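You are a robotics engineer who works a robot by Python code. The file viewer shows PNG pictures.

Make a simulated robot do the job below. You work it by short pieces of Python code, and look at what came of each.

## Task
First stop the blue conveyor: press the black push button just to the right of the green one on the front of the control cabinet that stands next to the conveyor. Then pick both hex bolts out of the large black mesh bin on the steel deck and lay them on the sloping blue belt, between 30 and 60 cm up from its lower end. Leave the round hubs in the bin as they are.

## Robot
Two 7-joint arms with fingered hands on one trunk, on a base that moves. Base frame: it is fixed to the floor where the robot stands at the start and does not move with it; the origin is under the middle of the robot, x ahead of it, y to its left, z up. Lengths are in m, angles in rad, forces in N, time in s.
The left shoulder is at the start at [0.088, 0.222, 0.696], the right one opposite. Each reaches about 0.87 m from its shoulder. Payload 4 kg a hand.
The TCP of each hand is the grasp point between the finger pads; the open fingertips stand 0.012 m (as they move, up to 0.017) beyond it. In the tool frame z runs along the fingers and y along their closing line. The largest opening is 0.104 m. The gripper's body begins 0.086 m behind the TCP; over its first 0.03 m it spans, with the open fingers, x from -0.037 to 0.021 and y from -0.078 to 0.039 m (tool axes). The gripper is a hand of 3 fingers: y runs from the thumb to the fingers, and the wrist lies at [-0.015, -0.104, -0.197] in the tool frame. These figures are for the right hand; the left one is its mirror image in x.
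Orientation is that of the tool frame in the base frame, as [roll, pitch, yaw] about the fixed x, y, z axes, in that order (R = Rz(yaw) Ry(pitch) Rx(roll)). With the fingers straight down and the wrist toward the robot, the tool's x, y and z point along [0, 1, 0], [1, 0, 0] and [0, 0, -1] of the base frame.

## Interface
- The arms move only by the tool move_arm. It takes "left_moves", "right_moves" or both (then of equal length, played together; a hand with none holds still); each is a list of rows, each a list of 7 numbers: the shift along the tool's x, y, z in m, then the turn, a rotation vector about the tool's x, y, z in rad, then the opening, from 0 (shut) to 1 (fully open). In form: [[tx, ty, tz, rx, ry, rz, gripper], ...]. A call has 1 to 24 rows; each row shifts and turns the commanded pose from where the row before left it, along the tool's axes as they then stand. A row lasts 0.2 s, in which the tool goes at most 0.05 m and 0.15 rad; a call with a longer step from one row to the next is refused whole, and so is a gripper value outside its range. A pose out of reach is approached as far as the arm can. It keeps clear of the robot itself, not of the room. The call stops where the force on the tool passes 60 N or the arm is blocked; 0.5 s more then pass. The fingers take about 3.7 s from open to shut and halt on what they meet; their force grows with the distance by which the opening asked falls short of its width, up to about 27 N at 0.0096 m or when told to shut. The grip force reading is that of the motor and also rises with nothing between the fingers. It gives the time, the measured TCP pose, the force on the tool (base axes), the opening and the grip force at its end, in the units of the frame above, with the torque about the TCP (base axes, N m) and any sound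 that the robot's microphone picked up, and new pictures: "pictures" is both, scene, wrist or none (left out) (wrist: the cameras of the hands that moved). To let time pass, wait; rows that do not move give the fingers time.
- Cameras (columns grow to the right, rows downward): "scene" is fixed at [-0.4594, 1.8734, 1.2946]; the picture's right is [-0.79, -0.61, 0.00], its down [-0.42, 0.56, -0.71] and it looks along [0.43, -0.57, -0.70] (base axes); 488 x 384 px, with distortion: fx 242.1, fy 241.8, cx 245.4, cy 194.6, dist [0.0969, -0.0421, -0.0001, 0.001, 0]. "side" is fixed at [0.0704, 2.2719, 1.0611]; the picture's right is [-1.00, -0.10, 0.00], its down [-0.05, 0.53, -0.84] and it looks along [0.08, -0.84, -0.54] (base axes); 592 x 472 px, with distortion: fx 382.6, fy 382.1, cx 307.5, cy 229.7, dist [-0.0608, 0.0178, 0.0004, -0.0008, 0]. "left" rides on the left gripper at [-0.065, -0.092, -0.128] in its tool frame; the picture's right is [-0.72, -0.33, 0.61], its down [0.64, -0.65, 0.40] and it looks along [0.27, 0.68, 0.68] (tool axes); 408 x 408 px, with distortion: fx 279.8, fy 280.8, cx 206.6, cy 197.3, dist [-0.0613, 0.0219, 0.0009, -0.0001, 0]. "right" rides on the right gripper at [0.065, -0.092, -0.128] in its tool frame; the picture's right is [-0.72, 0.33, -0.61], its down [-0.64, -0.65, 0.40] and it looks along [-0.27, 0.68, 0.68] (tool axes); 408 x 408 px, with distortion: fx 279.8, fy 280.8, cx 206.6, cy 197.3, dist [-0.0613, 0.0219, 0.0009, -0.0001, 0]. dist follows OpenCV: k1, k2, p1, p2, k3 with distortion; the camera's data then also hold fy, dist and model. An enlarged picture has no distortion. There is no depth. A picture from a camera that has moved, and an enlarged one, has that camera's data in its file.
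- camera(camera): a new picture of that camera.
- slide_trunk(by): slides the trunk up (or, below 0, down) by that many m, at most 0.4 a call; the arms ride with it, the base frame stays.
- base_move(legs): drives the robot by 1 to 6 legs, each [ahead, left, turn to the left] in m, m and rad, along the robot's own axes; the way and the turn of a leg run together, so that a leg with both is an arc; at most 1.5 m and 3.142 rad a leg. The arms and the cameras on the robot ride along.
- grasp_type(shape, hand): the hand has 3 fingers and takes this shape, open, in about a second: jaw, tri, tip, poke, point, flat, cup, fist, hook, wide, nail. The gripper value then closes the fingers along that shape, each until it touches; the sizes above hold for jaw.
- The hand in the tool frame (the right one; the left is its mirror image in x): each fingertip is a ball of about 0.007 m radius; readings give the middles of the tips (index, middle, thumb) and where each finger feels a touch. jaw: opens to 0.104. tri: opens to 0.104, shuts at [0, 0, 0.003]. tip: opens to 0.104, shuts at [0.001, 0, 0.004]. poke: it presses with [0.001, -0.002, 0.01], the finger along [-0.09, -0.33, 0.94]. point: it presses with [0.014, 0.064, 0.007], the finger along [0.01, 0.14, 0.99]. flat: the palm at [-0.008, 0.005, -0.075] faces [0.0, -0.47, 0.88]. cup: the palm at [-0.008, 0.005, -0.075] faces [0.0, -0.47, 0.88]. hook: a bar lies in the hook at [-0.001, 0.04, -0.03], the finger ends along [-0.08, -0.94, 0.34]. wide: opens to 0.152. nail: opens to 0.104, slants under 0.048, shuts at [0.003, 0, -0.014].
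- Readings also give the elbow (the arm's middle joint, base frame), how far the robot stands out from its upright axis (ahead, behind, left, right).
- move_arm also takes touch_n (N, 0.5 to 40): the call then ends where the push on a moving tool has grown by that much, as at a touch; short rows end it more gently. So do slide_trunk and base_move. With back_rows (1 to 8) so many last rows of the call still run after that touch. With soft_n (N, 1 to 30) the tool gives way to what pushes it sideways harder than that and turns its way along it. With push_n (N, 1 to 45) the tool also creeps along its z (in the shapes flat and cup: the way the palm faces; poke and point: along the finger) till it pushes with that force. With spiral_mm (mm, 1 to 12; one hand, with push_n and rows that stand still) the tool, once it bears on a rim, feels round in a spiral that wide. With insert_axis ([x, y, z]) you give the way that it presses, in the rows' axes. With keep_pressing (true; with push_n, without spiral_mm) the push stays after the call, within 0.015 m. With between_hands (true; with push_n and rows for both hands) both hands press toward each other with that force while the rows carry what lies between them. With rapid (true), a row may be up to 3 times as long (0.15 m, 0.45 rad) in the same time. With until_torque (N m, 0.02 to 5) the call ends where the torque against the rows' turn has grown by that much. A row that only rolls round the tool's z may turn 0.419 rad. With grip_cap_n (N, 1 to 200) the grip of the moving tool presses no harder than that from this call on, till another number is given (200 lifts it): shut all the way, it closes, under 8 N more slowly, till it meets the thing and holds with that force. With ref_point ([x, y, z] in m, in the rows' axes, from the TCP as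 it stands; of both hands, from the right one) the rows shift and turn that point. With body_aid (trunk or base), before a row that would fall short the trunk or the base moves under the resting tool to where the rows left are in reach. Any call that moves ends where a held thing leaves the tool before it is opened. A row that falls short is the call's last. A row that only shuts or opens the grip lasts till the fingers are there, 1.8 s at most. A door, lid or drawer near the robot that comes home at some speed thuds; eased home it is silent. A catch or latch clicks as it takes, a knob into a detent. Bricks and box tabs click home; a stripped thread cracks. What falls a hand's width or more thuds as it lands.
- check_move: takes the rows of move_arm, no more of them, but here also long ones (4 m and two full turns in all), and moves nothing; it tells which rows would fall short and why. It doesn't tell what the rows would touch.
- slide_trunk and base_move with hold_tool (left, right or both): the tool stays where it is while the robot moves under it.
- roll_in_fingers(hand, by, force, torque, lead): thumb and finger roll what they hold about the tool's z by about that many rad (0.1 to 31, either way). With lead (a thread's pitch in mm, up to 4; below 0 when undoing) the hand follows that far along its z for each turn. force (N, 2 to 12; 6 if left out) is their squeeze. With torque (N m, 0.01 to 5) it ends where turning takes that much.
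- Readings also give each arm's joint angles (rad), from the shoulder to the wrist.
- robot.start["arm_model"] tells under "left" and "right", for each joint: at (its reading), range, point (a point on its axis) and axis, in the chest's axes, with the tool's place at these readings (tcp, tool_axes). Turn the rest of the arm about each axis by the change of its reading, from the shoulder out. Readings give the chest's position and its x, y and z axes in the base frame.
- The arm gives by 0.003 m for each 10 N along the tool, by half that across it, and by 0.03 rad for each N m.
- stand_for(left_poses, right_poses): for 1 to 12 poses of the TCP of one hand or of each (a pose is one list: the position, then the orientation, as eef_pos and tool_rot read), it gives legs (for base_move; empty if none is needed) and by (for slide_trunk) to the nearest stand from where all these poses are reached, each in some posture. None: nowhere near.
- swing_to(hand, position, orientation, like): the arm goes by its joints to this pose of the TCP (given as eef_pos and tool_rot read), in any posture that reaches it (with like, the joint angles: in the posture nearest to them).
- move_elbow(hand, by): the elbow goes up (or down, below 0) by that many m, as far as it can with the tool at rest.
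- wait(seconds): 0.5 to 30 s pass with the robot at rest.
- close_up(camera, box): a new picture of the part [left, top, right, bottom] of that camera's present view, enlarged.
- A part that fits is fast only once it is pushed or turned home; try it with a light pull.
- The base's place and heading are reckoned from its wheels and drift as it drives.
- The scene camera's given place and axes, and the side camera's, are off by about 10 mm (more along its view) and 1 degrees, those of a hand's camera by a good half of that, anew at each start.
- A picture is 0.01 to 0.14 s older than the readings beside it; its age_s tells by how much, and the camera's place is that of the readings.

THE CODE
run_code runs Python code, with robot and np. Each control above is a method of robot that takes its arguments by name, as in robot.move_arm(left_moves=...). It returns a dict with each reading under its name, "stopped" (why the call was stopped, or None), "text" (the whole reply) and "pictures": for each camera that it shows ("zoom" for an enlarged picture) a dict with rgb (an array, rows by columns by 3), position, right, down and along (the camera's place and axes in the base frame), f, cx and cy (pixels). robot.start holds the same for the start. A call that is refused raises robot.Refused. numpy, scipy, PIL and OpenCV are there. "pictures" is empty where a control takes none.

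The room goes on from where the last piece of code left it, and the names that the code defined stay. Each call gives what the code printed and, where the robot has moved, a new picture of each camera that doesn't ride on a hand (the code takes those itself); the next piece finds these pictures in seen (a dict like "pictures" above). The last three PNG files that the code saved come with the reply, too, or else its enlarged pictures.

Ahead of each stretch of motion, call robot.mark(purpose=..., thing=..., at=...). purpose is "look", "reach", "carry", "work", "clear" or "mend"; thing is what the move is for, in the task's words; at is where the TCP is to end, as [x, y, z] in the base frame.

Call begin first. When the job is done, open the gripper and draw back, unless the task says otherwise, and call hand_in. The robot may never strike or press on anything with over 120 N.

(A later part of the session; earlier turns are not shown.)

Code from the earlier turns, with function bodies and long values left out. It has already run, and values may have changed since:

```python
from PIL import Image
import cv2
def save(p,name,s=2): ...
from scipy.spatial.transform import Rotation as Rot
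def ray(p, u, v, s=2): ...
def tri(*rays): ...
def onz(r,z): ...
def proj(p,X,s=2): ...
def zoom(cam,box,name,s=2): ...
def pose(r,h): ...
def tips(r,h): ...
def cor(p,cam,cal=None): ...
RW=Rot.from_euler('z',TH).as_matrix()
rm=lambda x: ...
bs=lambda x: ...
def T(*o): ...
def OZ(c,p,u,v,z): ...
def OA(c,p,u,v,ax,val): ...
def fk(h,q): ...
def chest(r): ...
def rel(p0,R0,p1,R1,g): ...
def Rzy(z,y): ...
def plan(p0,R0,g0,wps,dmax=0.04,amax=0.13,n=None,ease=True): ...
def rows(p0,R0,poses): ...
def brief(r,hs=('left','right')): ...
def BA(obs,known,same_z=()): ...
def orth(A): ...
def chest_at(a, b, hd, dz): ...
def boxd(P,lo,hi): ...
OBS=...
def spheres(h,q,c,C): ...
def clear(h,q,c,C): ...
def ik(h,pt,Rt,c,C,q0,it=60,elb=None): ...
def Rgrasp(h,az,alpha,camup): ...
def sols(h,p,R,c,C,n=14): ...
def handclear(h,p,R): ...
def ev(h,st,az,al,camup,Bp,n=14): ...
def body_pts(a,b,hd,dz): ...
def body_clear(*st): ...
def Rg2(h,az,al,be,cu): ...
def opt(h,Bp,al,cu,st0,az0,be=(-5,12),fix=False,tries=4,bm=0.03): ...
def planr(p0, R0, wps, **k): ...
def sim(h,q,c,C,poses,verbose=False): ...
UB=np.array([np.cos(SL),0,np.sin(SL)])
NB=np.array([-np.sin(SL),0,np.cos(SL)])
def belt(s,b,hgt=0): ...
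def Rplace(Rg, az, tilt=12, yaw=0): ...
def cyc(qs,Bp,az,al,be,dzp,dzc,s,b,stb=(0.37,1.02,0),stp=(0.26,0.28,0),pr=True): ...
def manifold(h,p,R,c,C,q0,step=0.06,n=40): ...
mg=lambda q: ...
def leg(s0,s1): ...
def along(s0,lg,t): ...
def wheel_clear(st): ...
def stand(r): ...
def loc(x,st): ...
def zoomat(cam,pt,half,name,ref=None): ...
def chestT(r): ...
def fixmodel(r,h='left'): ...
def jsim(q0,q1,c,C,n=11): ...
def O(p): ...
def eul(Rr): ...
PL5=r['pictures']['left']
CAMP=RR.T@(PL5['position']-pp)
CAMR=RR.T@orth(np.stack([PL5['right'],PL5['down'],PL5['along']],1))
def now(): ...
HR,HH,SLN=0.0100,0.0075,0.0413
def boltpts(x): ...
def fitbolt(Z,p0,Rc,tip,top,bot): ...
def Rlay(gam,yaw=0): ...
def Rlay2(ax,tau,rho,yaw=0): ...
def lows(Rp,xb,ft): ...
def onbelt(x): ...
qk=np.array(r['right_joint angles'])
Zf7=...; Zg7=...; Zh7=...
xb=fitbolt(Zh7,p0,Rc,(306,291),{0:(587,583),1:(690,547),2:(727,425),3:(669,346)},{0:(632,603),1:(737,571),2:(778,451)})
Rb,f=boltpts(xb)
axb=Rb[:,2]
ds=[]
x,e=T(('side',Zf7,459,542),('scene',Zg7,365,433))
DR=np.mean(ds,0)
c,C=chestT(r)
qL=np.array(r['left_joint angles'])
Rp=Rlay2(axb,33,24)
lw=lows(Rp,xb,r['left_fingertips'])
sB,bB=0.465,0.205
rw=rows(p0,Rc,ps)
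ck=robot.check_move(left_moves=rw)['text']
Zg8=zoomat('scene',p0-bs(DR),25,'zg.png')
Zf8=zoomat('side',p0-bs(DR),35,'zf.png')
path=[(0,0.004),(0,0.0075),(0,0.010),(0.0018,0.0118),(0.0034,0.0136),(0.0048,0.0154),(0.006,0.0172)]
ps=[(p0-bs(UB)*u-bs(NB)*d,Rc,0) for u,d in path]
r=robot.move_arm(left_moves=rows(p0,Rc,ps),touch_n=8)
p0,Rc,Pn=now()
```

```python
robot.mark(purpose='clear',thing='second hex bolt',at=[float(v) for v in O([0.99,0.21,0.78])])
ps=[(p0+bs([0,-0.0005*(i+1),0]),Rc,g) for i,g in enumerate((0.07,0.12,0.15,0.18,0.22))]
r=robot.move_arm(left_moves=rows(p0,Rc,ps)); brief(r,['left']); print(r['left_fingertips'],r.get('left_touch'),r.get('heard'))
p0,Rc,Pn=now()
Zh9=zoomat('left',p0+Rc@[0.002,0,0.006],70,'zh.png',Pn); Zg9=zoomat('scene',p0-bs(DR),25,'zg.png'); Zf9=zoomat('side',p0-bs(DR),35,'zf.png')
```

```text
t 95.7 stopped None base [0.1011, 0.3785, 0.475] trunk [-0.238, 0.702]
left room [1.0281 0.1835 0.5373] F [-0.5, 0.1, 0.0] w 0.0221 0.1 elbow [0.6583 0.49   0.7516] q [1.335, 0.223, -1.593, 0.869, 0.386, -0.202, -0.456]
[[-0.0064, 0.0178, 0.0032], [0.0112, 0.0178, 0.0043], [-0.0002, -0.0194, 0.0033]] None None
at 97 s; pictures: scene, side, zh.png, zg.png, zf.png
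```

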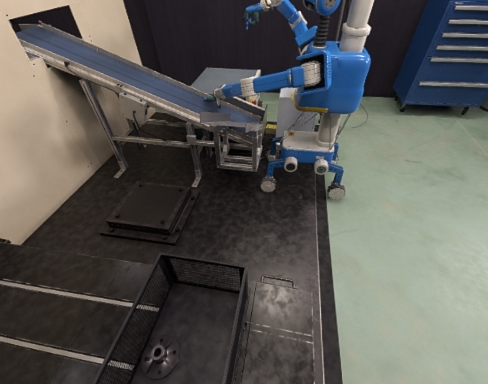

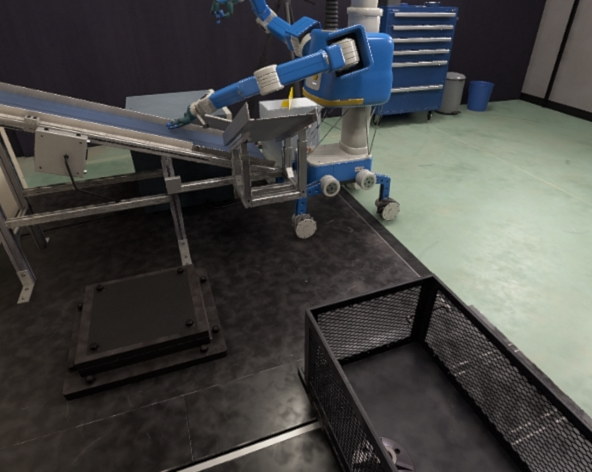

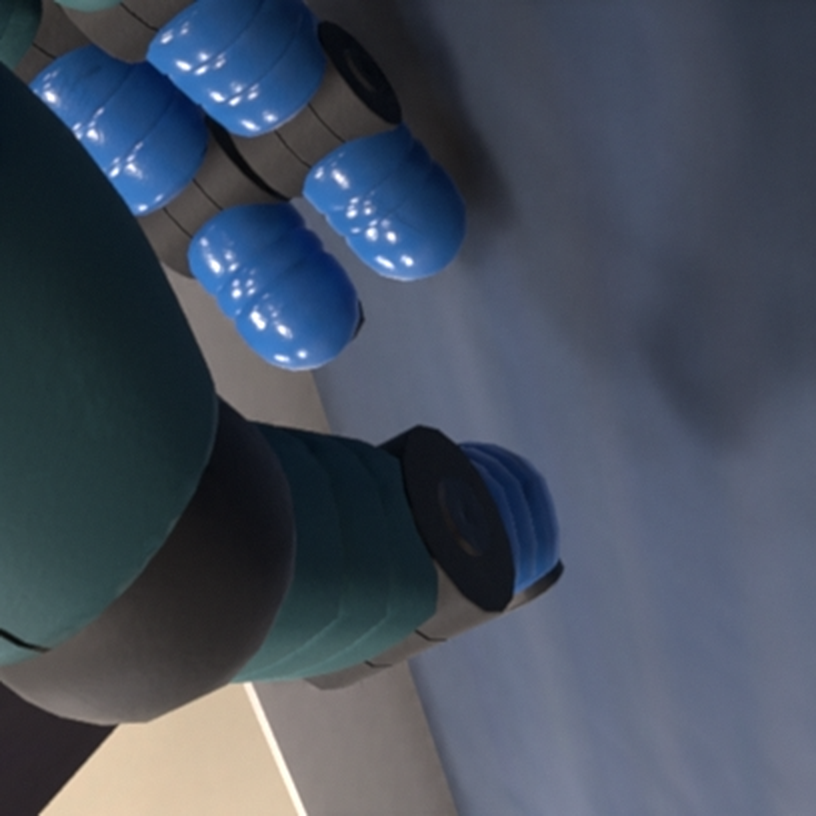

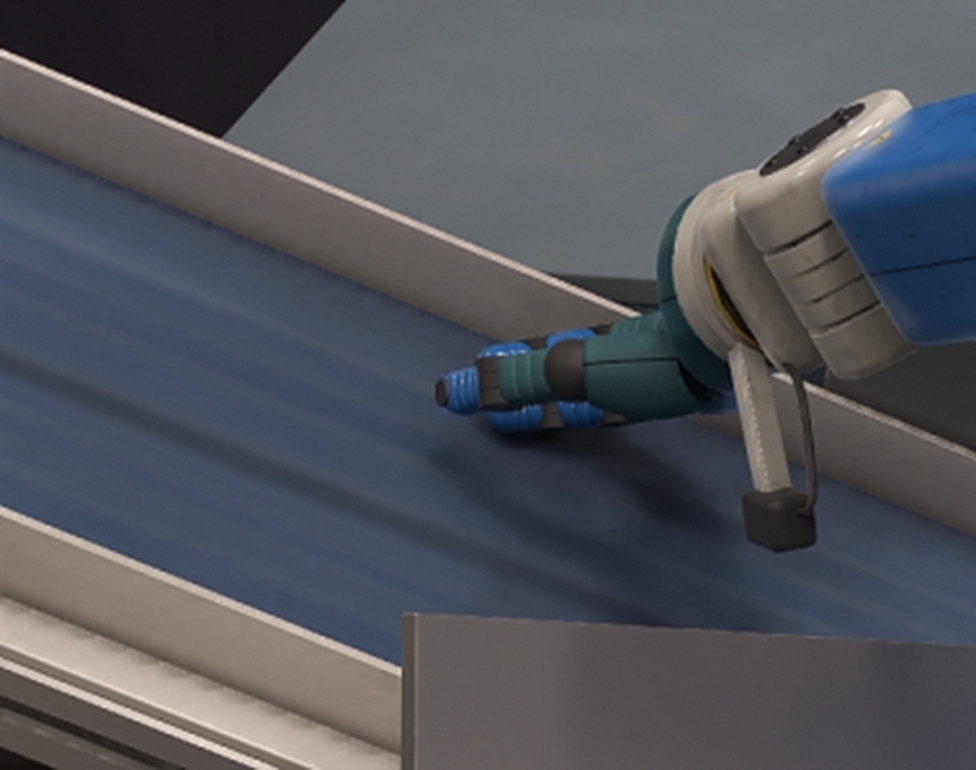

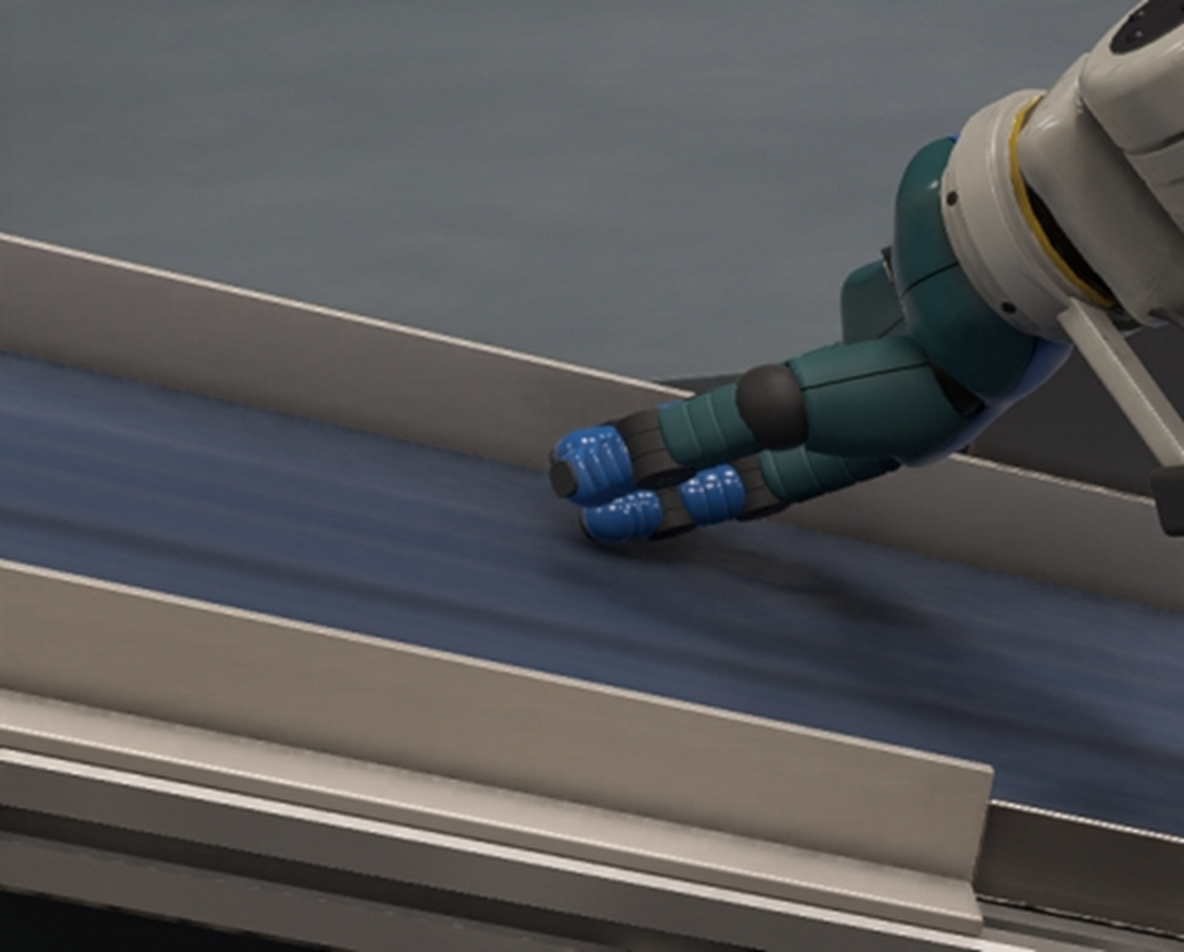

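```python
print(r['text'][-400:])
Y1=zoom('scene',[195,85,285,156],'y1.png'); Y2=zoom('side',[160,95,290,199],'y2.png'); Y3=robot.camera(camera='right')['pictures']['right']; save(Y3,'y3.png')
```

```text
6, 2.196, 1.438, -1.468, 0.911]
right_elbow: [0.4928, -0.0076, 0.9196]
left joints allow a turn about the tool's z of: [0.349, -0.873]
trunk travel left (down, up): [-0.238, 0.702]
robot x, y, heading: [0.1011, 0.3785, 0.475]
stands out: [0.783, 0.342, 0.307, 0.59]
chest position: [0.0923, 0.3726, 0.8254]
chest axes: [[0.8875, 0.4606, 0.0159], [-0.4607, 0.8876, 0.0018], [-0.0133, -0.0089, 0.9999]]
at 98 s; pictures: y1.png, y2.png, y3.png
```

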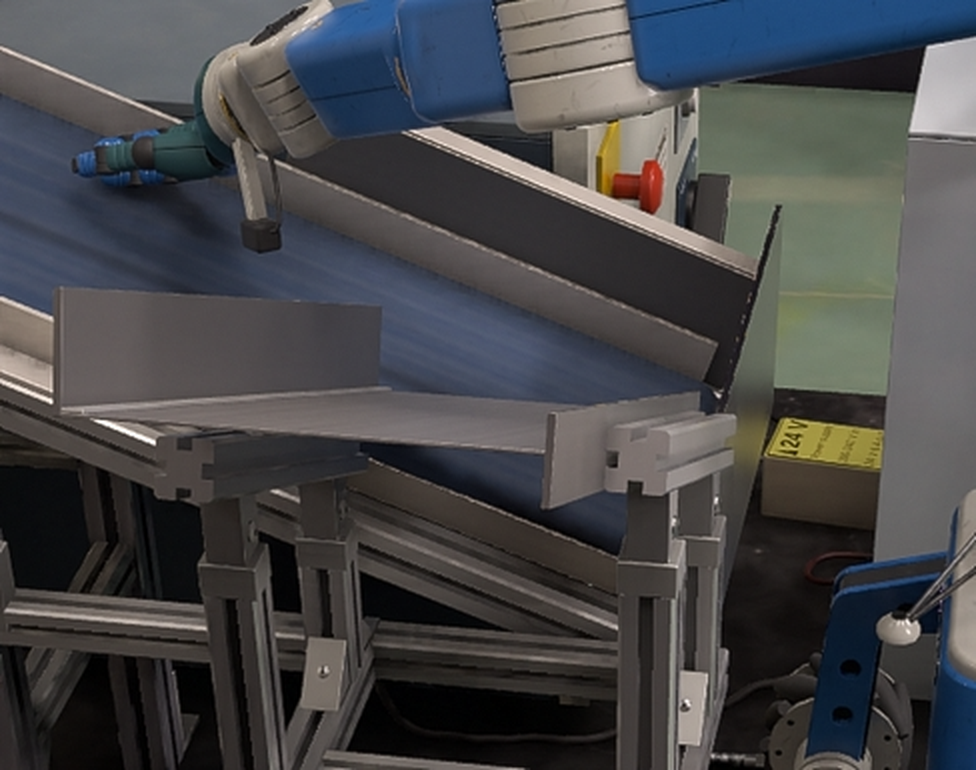

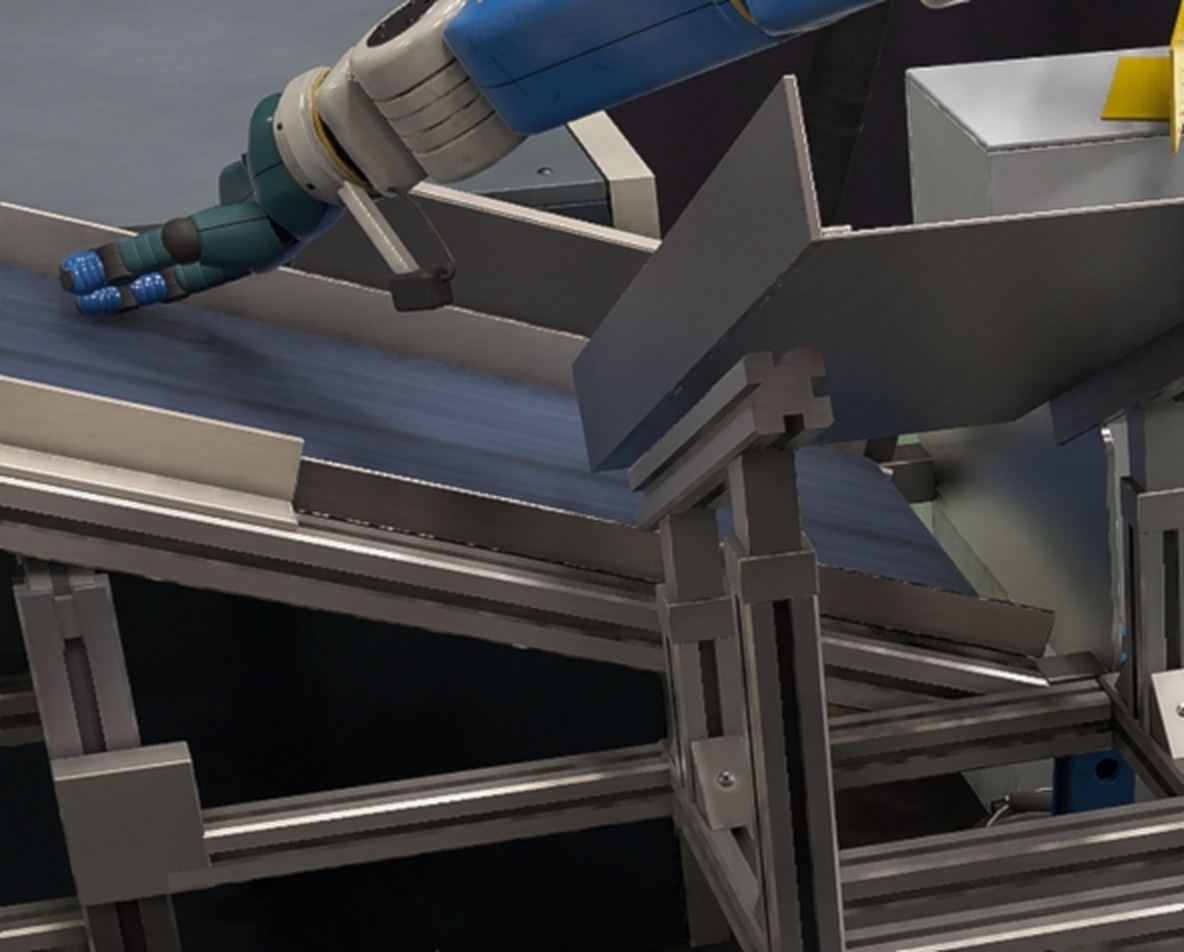

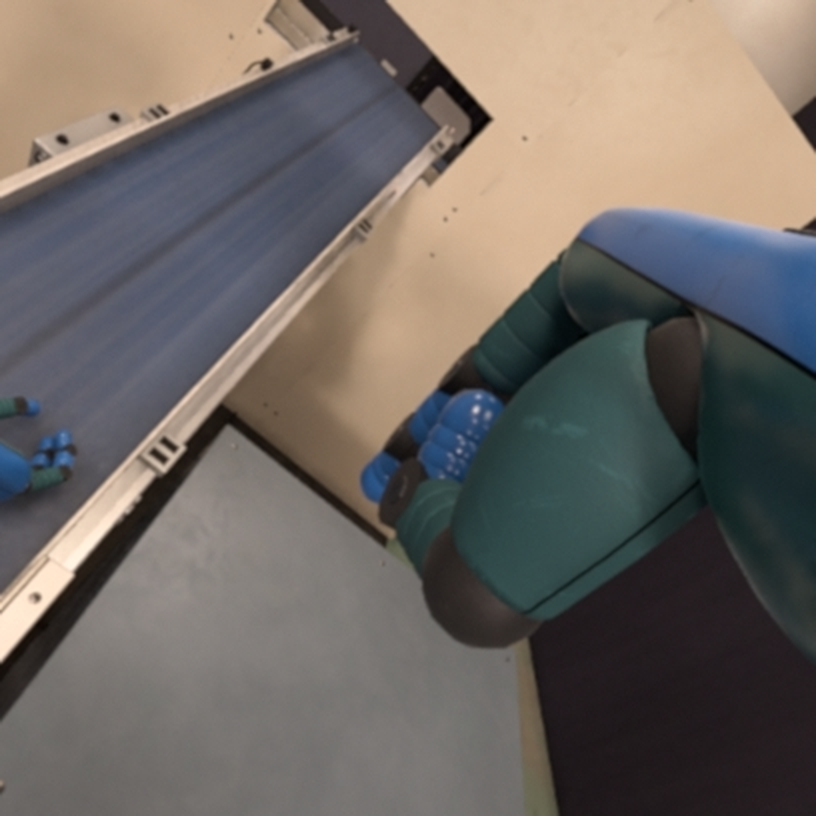

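```python
Y4=zoom('scene',[215,130,305,201],'y4.png'); Y5=zoom('side',[200,170,340,282],'y5.png'); Y6=zoom('scene',[245,138,290,174],'y6.png')
```

```text
at 98 s; pictures: y4.png, y5.png, y6.png
```

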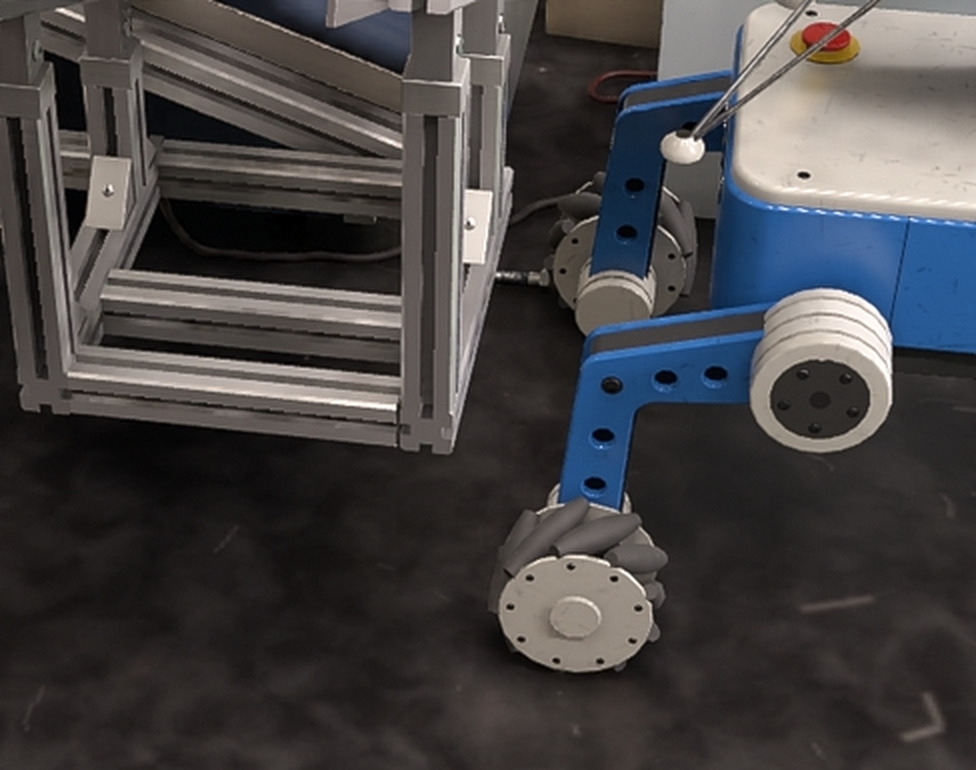

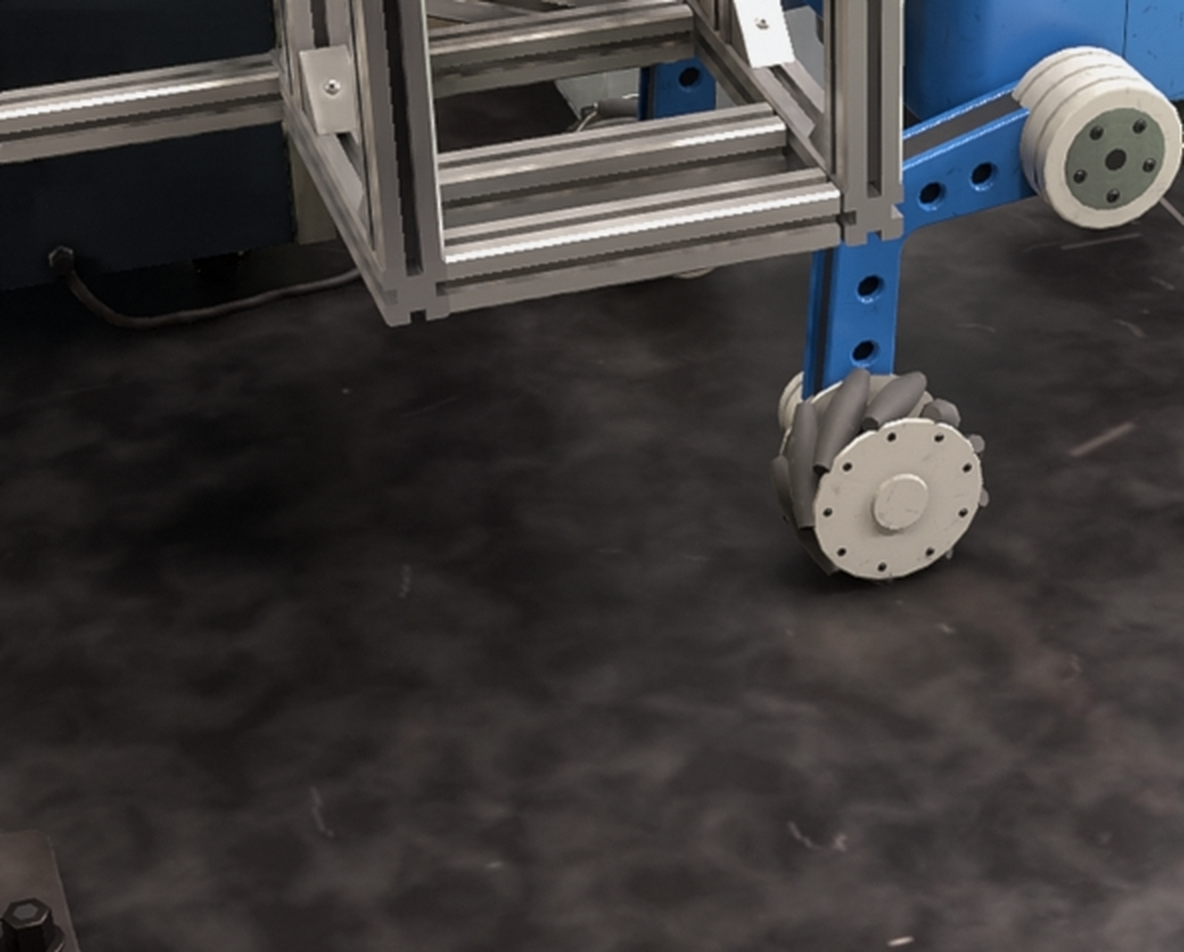

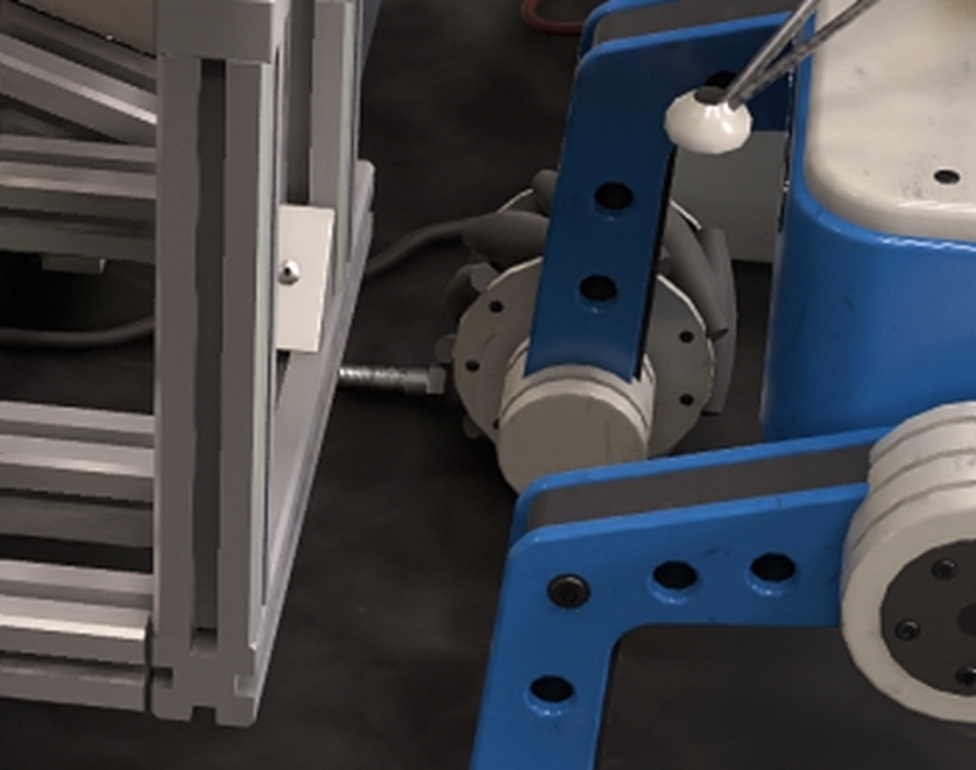

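```python
print('floor bolt head',OZ('scene',Y6,437,380,0.011),'tip side',OZ('scene',Y6,340,376,0.008))
from PIL import ImageDraw
def overlay(p,cam,pts,name,labels=None,gain=1.0):
    a=(255*(np.asarray(p['rgb'])/255.)**gain).astype(np.uint8); im=Image.fromarray(a); im=im.resize((im.width*2,im.height*2),Image.LANCZOS); d=ImageDraw.Draw(im)
    if len(pts):
      for i,(u,v) in enumerate(proj(cor(p,cam),np.array(pts))):
        d.ellipse([u-2,v-2,u+2,v+2],fill=(255,0,0))
        if labels and labels[i]: d.text((u+3,v-5),labels[i],fill=(255,255,0))
    im.save(name)
pts=[];lb=[]
for s in np.arange(0,0.5,0.05):
    for b in (0.13,0.2,0.27,0.34,0.405): pts.append(bs(belt(s,b,0.01))); lb.append('%d,%d'%(round(s*100),b*100) if round(s*100)%10==0 else '')
overlay(Y1,'scene',pts,'o1.png',lb,0.7); overlay(Y2,'side',pts,'o2.png',lb,0.7)
Y7=zoom('side',[235,135,305,191],'y7.png'); overlay(Y7,'side',[],'y7.png',gain=0.6)
```

```text
floor bolt head [0.5964 0.0659 0.011 ] tip side [0.6376 0.0654 0.008 ]
at 98 s; pictures: o1.png, o2.png, y7.png
```

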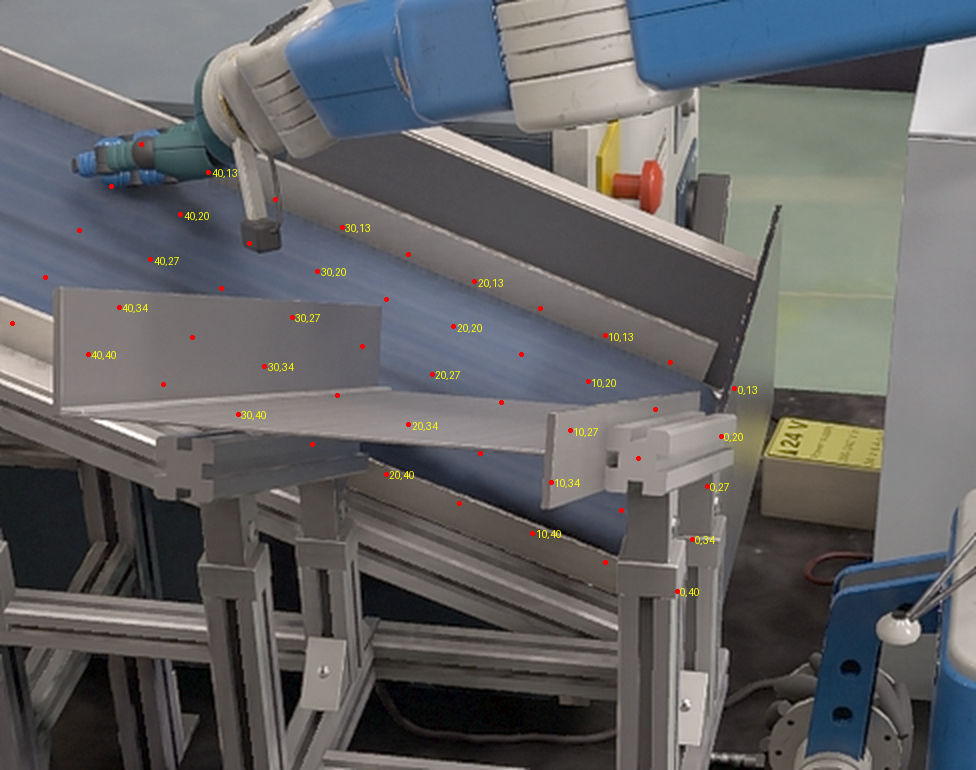

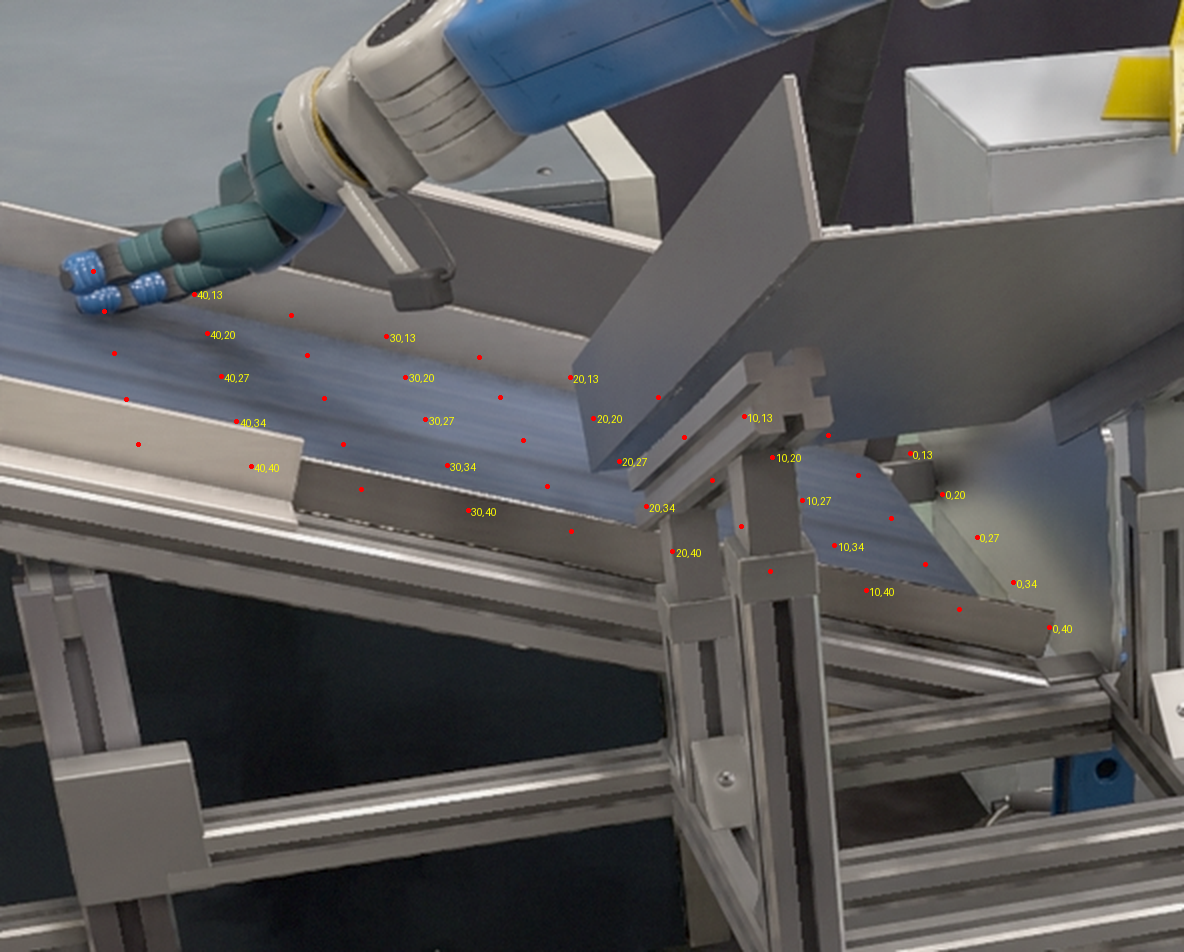

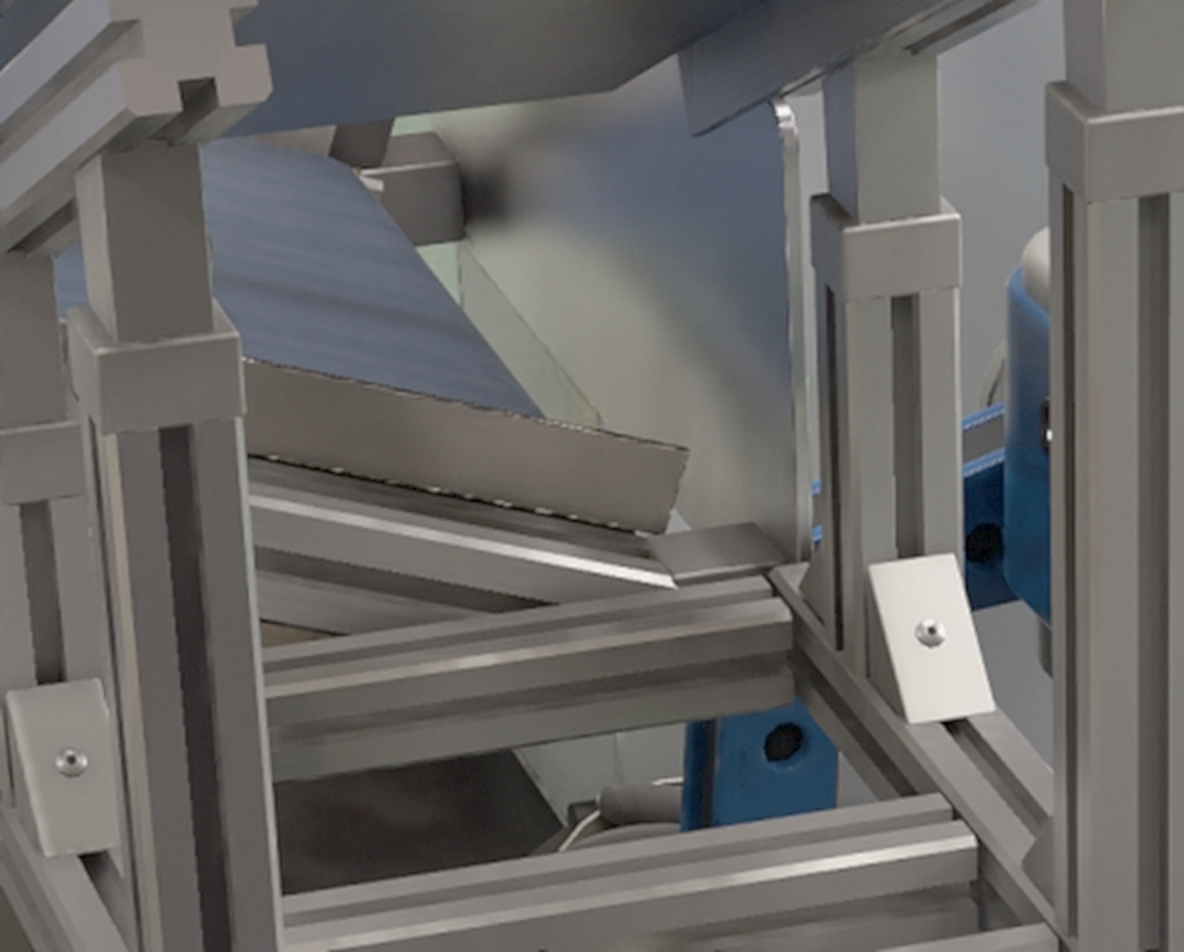

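```python
MASK=np.array([(0,240),(200,212),(245,240),(350,305),(435,420),(430,450),(390,485),(360,480),(360,505),(425,520),(485,540),(480,600),(395,628),(310,632),(195,580),(108,505),(55,600),(0,660)],np.float32)
def campose(p,R):  # room frame
    A=RW@R@CAMR; q=dict(PL5); q['position']=bs(p+R@CAMP); q['right'],q['down'],q['along']=A.T; return q
def vis(p,R,pts):
    q=campose(p,R); Pb=np.array([bs(x) for x in pts]); uv=proj(q,Pb); fr=((Pb-q['position'])@q['along'])/np.linalg.norm(Pb-q['position'],axis=1)>0.6
    return np.array([f and 8<u<808 and 8<v<808 and cv2.pointPolygonTest(MASK,(float(u),float(v)),False)<0 for (u,v),f in zip(uv,fr)])
RD=np.array([[0,1,0],[1,0,0],[0,0,-1.]]).T
def Rn(yaw=0,pitch=0,roll=0): return Rot.from_euler('z',yaw,degrees=True).as_matrix()@Rot.from_euler('y',-pitch,degrees=True).as_matrix()@Rot.from_euler('x',-roll,degrees=True).as_matrix()@RD
strip=[belt(s,b,0.01) for s in np.arange(0.05,0.51,0.05) for b in (0.36,0.405)]
c,C=chestT(r); qL=np.array(r['left_joint angles'])
for pos in ([0.8,0.25,0.72],[0.8,0.35,0.75],[0.75,0.3,0.72]):
    for yaw,pitch,roll in ((0,0,0),(0,0,15),(20,0,0),(35,0,0),(0,20,30),(0,25,15),(-30,10,0)):
        v=vis(np.array(pos),Rn(yaw,pitch,roll),strip)
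        if v.mean()>0.55: print(pos,yaw,pitch,roll,''.join('1' if x else '.' for x in v),sim('left',qL,c,C,planr(rm(p0)-DR,RW.T@Rc,[(rm(p0)-DR+NB*0.06,RW.T@Rc),(np.array(pos),Rn(yaw,pitch,roll))])))
```

```text
[0.8, 0.25, 0.72] 20 0 0 ..1111111.11111.1111 (array([ 1.5362,  0.3963, -1.053 ,  1.7415,  0.9586, -1.985 ,  1.7674]), (0.021, 'chute4', 'elbow'), array([0.6842, 0.542 , 0.8477]), np.float64(0.000187809663804209))
[0.8, 0.25, 0.72] 35 0 0 1111111.111111111111 (array([ 1.6991,  0.3867, -1.2164,  1.6364,  1.1657, -1.9766,  2.061 ]), (0.013, 'chute4', 'elbow'), array([0.6801, 0.522 , 0.895 ]), np.float64(0.00015538087705608866))
[0.8, 0.35, 0.75] 0 0 0 ..111111111111111111 (array([ 1.2544,  0.633 , -0.7064,  2.0229,  0.9008, -1.9583,  1.2378]), (0.009, 'chute5', 'elbow'), array([0.6609, 0.644 , 0.7914]), np.float64(0.00015463455747332218))
[0.8, 0.35, 0.75] 20 0 0 ..111111111111111111 (array([ 1.4962,  0.7018, -0.9847,  1.9618,  1.0695, -1.9703,  1.6998]), (0.025, 'chute4', 'elbow'), array([0.6659, 0.6379, 0.866 ]), np.float64(0.00015745252484655468))
[0.8, 0.35, 0.75] 35 0 0 ..111111111111111111 (array([ 1.6587,  0.6939, -1.1636,  1.8814,  1.2233, -1.9819,  1.9945]), (0.016, 'chute4', 'elbow'), array([0.6652, 0.6192, 0.9107]), np.float64(0.00015338317542169902))
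[0.75, 0.3, 0.72] 0 0 0 1.1111111.11111.1.1. (array([ 1.3356,  0.5671, -0.8858,  2.1138,  0.9329, -1.9632,  1.4954]), (0.013, 'chute4', 'elbow'), array([0.6718, 0.6149, 0.8045]), np.float64(0.00015406005485263535))
[0.75, 0.3, 0.72] 20 0 0 11111111111111111111 (array([ 1.5685,  0.5841, -1.1079,  2.0307,  1.1252, -1.9837,  1.9431]), (0.016, 'chute3', 'elbow'), array([0.6766, 0.5955, 0.8742]), np.float64(0.00015685223264380198))
[0.75, 0.3, 0.72] 35 0 0 11111111111111111111 (array([ 1.7206,  0.5614, -1.2515,  1.9396,  1.3011, -1.9801,  2.2273]), (0.009, 'chute4', 'elbow'), array([0.6734, 0.5734, 0.9166]), np.float64(0.00015277035032485768))
at 98 s; pictures: none, as the robot has not moved
```

```python
for k in [k for k in OBS if k.startswith('chute')]: del OBS[k]
for i in range(15):
    b0=0.313+0.039*i; zt=0.509+0.49*0.039*(i+0.8); lo_=0.33 if 0.42<b0<0.7 else zt-0.09
    OBS['chF%d'%i]=([0.82,b0,lo_],[0.836,b0+0.039,min(zt,0.775)]); OBS['chN%d'%i]=([0.61,b0,lo_],[0.82,b0+0.039,zt-0.04])
for i in range(14):
    a0=0.625+0.04*i; z0=0.369+0.354*(a0+0.02-0.638); OBS['conv%d'%i]=([a0,0.08,z0-0.085],[a0+0.04,0.455,z0])
st0=rm(p0)-DR; Rr=RW.T@Rc
for pos in ([0.8,0.28,0.73],[0.82,0.3,0.78]):
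    for yaw,pitch,roll in ((20,10,15),(30,15,15),(20,15,25),(25,10,5),(10,10,25)):
        v=vis(np.array(pos),Rn(yaw,pitch,roll),strip)
        print(pos,yaw,pitch,roll,''.join('1' if x else '.' for x in v),sim('left',qL,c,C,planr(st0,Rr,[(st0+NB*0.08,Rr),(np.array(pos),Rn(yaw,pitch,roll))])[1:]))
```

```text
[0.8, 0.28, 0.73] 20 10 15 ......11111.1.111.1. (array([ 1.3336,  0.5198, -0.9505,  2.0684,  0.6525, -1.9594,  1.8289]), (0.018, 'chN6', 'elbow'), array([0.6743, 0.6004, 0.7971]), np.float64(5.162975840115794e-05))
[0.8, 0.28, 0.73] 30 15 15 ......1111111.111111 (array([ 0.7009, -0.3743, -0.4612,  1.9921, -0.7845, -1.9871,  0.7598]), (-0.001, 'bar1', 'elbow'), array([0.5352, 0.3886, 0.6062]), np.float64(2.97230369376919e-05))
[0.8, 0.28, 0.73] 20 15 25 ........1111....11.. (array([ 0.831 ,  0.1262, -0.5934,  2.1778, -0.0658, -1.9849,  1.24  ]), (-0.036, 'bar1', 'elbow'), array([0.6059, 0.5287, 0.6251]), np.float64(1.4812024169276655e-05))
[0.8, 0.28, 0.73] 25 10 5 ....1111111111111111 (array([ 1.6155,  0.5208, -1.1861,  1.9235,  0.9314, -1.9644,  1.9907]), (0.046, 'chN6', 'elbow'), array([0.6798, 0.5715, 0.8812]), np.float64(6.523499314751878e-05))
[0.8, 0.28, 0.73] 10 10 25 ......1.1111........ (array([ 0.9054,  0.3113, -0.5708,  2.175 ,  0.3241, -1.8751,  1.3318]), (-0.035, 'bar2', 'elbow'), array([0.6259, 0.5812, 0.6574]), np.float64(8.371667083634564e-06))
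[0.82, 0.3, 0.78] 20 10 15 ......1111111.1.1111 (array([ 1.3902,  0.5765, -0.8509,  2.0153,  0.7369, -1.9527,  1.7308]), (0.053, 'chN7', 'elbow'), array([0.6739, 0.6128, 0.8238]), np.float64(8.76778963370819e-05))
[0.82, 0.3, 0.78] 30 15 15 ........111111111111 (array([ 0.8485, -0.3814, -0.295 ,  1.9643, -0.7638, -1.9871,  0.656 ]), (0.03, 'bar1', 'elbow'), array([0.5624, 0.3819, 0.6358]), np.float64(0.008897942400599627))
[0.82, 0.3, 0.78] 20 15 25 ........111111..1.11 (array([ 1.1017,  0.4163, -0.6331,  2.1436,  0.3469, -1.971 ,  1.5198]), (0.008, 'bar2', 'elbow'), array([0.6565, 0.5953, 0.7225]), np.float64(0.00010027543997335544))
[0.82, 0.3, 0.78] 25 10 5 ......11111111111111 (array([ 1.6462,  0.5843, -1.0933,  1.875 ,  0.9635, -1.9728,  1.8589]), (0.062, 'sidepl', 'knuck'), array([0.6746, 0.588 , 0.8995]), np.float64(5.224146047607848e-05))
[0.82, 0.3, 0.78] 10 10 25 ........111111..1... (array([ 1.0477,  0.4203, -0.5075,  2.1169,  0.5126, -1.8705,  1.3636]), (0.006, 'chN8', 'elbow'), array([0.6494, 0.6038, 0.7096]), np.float64(8.983290844730324e-06))
at 98 s; pictures: none, as the robot has not moved
```

```python
res_=[]
for pos in ([0.94,0.30,0.72],):
    for yaw,pitch,roll in ((20,10,0),(20,15,5),(10,15,5),(25,20,5)):
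        v=vis(np.array(pos),Rn(yaw,pitch,roll),strip); v2=vis(np.array(pos)-[0.2,0.03,0],Rn(yaw,pitch,roll),strip)
        o=sim('left',qL,c,C,planr(st0,Rr,[(st0+NB*0.07,Rr),(np.array(pos),Rn(yaw,pitch,roll))])[2:])
        print(pos,yaw,pitch,roll,''.join('1' if x else '.' for x in v),''.join('1' if x else '.' for x in v2),o); res_.append(o)
o=res_[0]
if o[1][0]>0.04 and o[3]<1e-3:
    robot.mark(purpose='mend',thing='hex bolts that rolled down the belt',at=[float(v) for v in O(pos)])
    ps=plan(p0,Rc,0.22,[(p0+bs(NB)*0.07,Rc,0.28),(O(pos),RW@Rn(20,10,0),0.65)])
    rw=rows(p0,Rc,ps); ck=robot.check_move(left_moves=rw)['text']; print(ck[:200])
    if 'every row is in reach' in ck:
        r=robot.move_arm(left_moves=rw); brief(r); p0,Rc,Pn=now(); save(Pn,'l.png'); PLa=Pn
```

```text
[0.94, 0.3, 0.72] 20 10 0 ..........1111111111 ..111111111111111111 (array([ 1.1937,  0.1323, -0.5614,  1.43  ,  0.0764, -1.8982,  1.0407]), (0.057, 'chN7', 'elbow'), array([0.6627, 0.5009, 0.7283]), np.float64(0.00015809487631675563))
[0.94, 0.3, 0.72] 20 15 5 ............11111111 ....1111111111111111 (array([ 1.1024,  0.1262, -0.5409,  1.5465, -0.029 , -1.8358,  1.0463]), (0.042, 'chN7', 'elbow'), array([0.6522, 0.5077, 0.7008]), np.float64(0.0001617595744039137))
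[0.94, 0.3, 0.72] 10 15 5 ............11111.1. ....1111111.11111.1. (array([ 1.1008,  0.2427, -0.5864,  1.6169,  0.1637, -1.7297,  1.0051]), (0.031, 'chN6', 'elbow'), array([0.6564, 0.543 , 0.7076]), np.float64(0.00013842322209408345))
[0.94, 0.3, 0.72] 25 20 5 ............11111111 ....1111111111111111 (array([ 1.0618,  0.0452, -0.5286,  1.5403, -0.2436, -1.8443,  1.04  ]), (0.028, 'chN6', 'elbow'), array([0.6414, 0.4865, 0.6849]), np.float64(0.00018322490671787123))
every row is in reach
left fingertips at the last pose, as now bent (base frame): [[0.715, 0.674, 0.719], [0.703, 0.686, 0.719], [0.686, 0.652, 0.714]]
t 103.1 stopped None base [0.1011, 0.3785, 0.475] trunk [-0.238, 0.702]
left room [0.922  0.2835 0.7195] F [-0.1, -0.3, -0.5] w 0.0663 0.1 elbow [0.6555 0.5014 0.7459] q [1.237, 0.22, -0.672, 1.401, 0.234, -1.85, 1.14]
right room [0.7352 0.0268 0.9398] F [-0.1, 0.0, 0.1] w 0.0001 0.1 elbow [ 0.4355 -0.2243  0.9231] q [1.117, 1.66, -0.276, 2.196, 1.438, -1.464, 0.911]
at 103 s; pictures: scene, side, l.png
```

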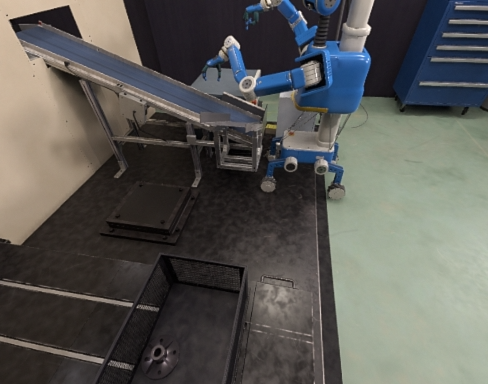

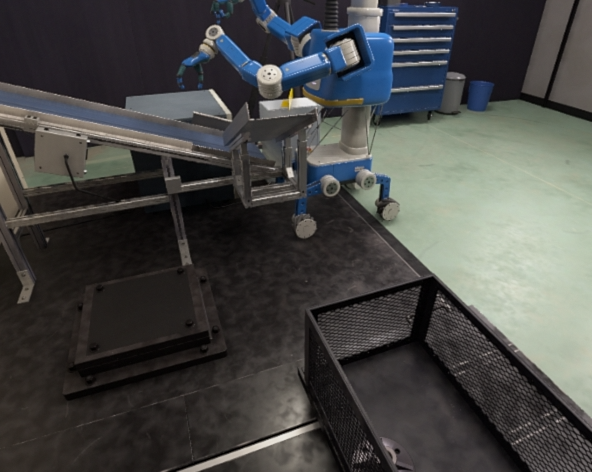

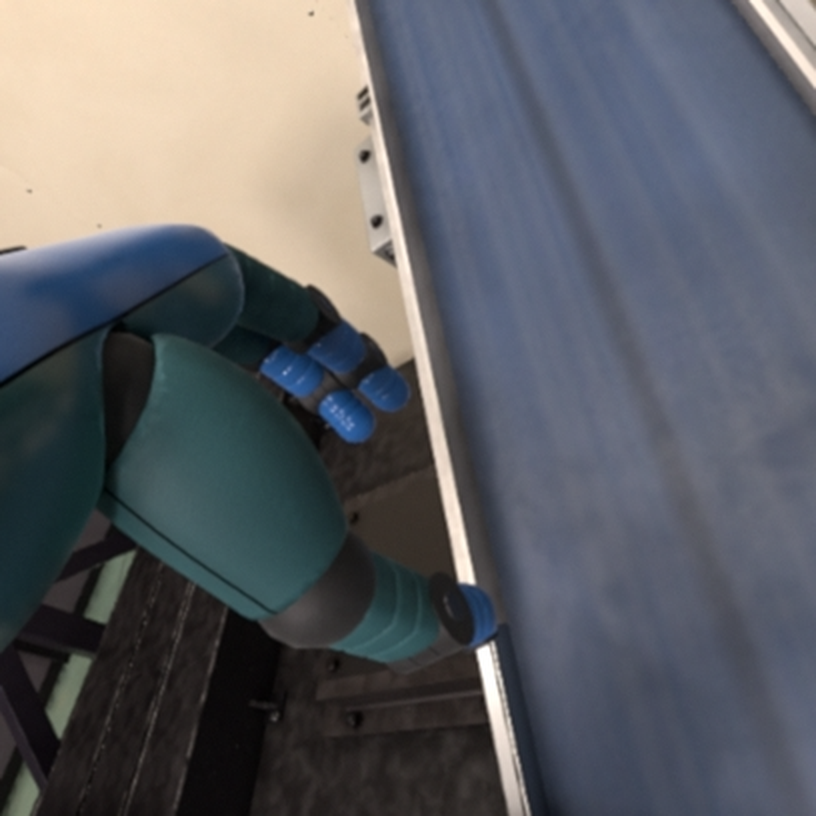

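```python
Y8=zoom('scene',[255,140,365,227],'y8.png'); overlay(Y8,'scene',[],'y8.png',gain=0.65)
Y9=zoom('side',[280,160,420,272],'y9.png'); overlay(Y9,'side',[],'y9.png',gain=0.65)
Y10=zoom('side',[150,170,300,290],'y10.png')
pts=[];lb=[]
for a in np.arange(0.5,1.11,0.1):
    for b in np.arange(0,0.71,0.1): pts.append(bs([a,b,0.008])); lb.append('%d,%d'%(round(a*10),round(b*10)))
overlay(Y10,'side',pts,'y10.png',lb,gain=0.55)
OBS['floor']=([-2,-2,-0.1],[3,3,0.0]); OBS['endpl']=([0.597,0.075,0.33],[0.605,0.46,0.487])
for st_ in ((0.05,0.27,0,-0.08),(0.1,0.27,0,-0.08),(0.06,0.29,-20,-0.08),(0.1,0.33,-25,-0.08)):
    c_,C_=chest_at(*st_); s=sols('left',np.array([0.62,0.066,0.012]),Rn(0,0,15),c_,C_,20)
    print(st_,wheel_clear(st_),clear('right',qk,c_,C_)[0],[(o[0],round(o[1],2),o[2].round(2)) for o in s[:2]])
```

```text
(0.05, 0.27, 0, -0.08) (0.058, 'box') (0.103, 'box', 'upper') []
(0.1, 0.27, 0, -0.08) (0.058, 'box') (0.097, 'box', 'upper') [((0.042, 'floor', 'knuck'), 0.05, array([ 0.86, -0.35, -1.53,  0.33,  0.19, -0.56,  1.78])), ((0.042, 'floor', 'knuck'), 0.05, array([ 0.88, -0.35, -1.63,  0.33,  0.27, -0.55,  1.82]))]
(0.06, 0.29, -20, -0.08) (-0.016, 'box') (0.162, 'box', 'upper') [((0.042, 'floor', 'knuck'), 0.41, array([ 0.58,  0.01, -0.81,  0.8 , -0.22, -0.77,  1.56])), ((0.042, 'floor', 'knuck'), 0.29, array([ 1.13,  0.06, -2.14,  0.8 , -2.57,  0.66, -0.71]))]
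(0.1, 0.33, -25, -0.08) (0.007, 'box') (0.156, 'box', 'upper') [((0.042, 'floor', 'knuck'), 0.22, array([ 0.39, -0.18, -0.38,  0.88, -0.59, -0.77,  1.37])), ((0.042, 'floor', 'knuck'), 0.25, array([ 0.4 , -0.15, -0.45,  0.88, -0.54, -0.8 ,  1.42]))]
at 103 s; pictures: y8.png, y9.png, y10.png
```

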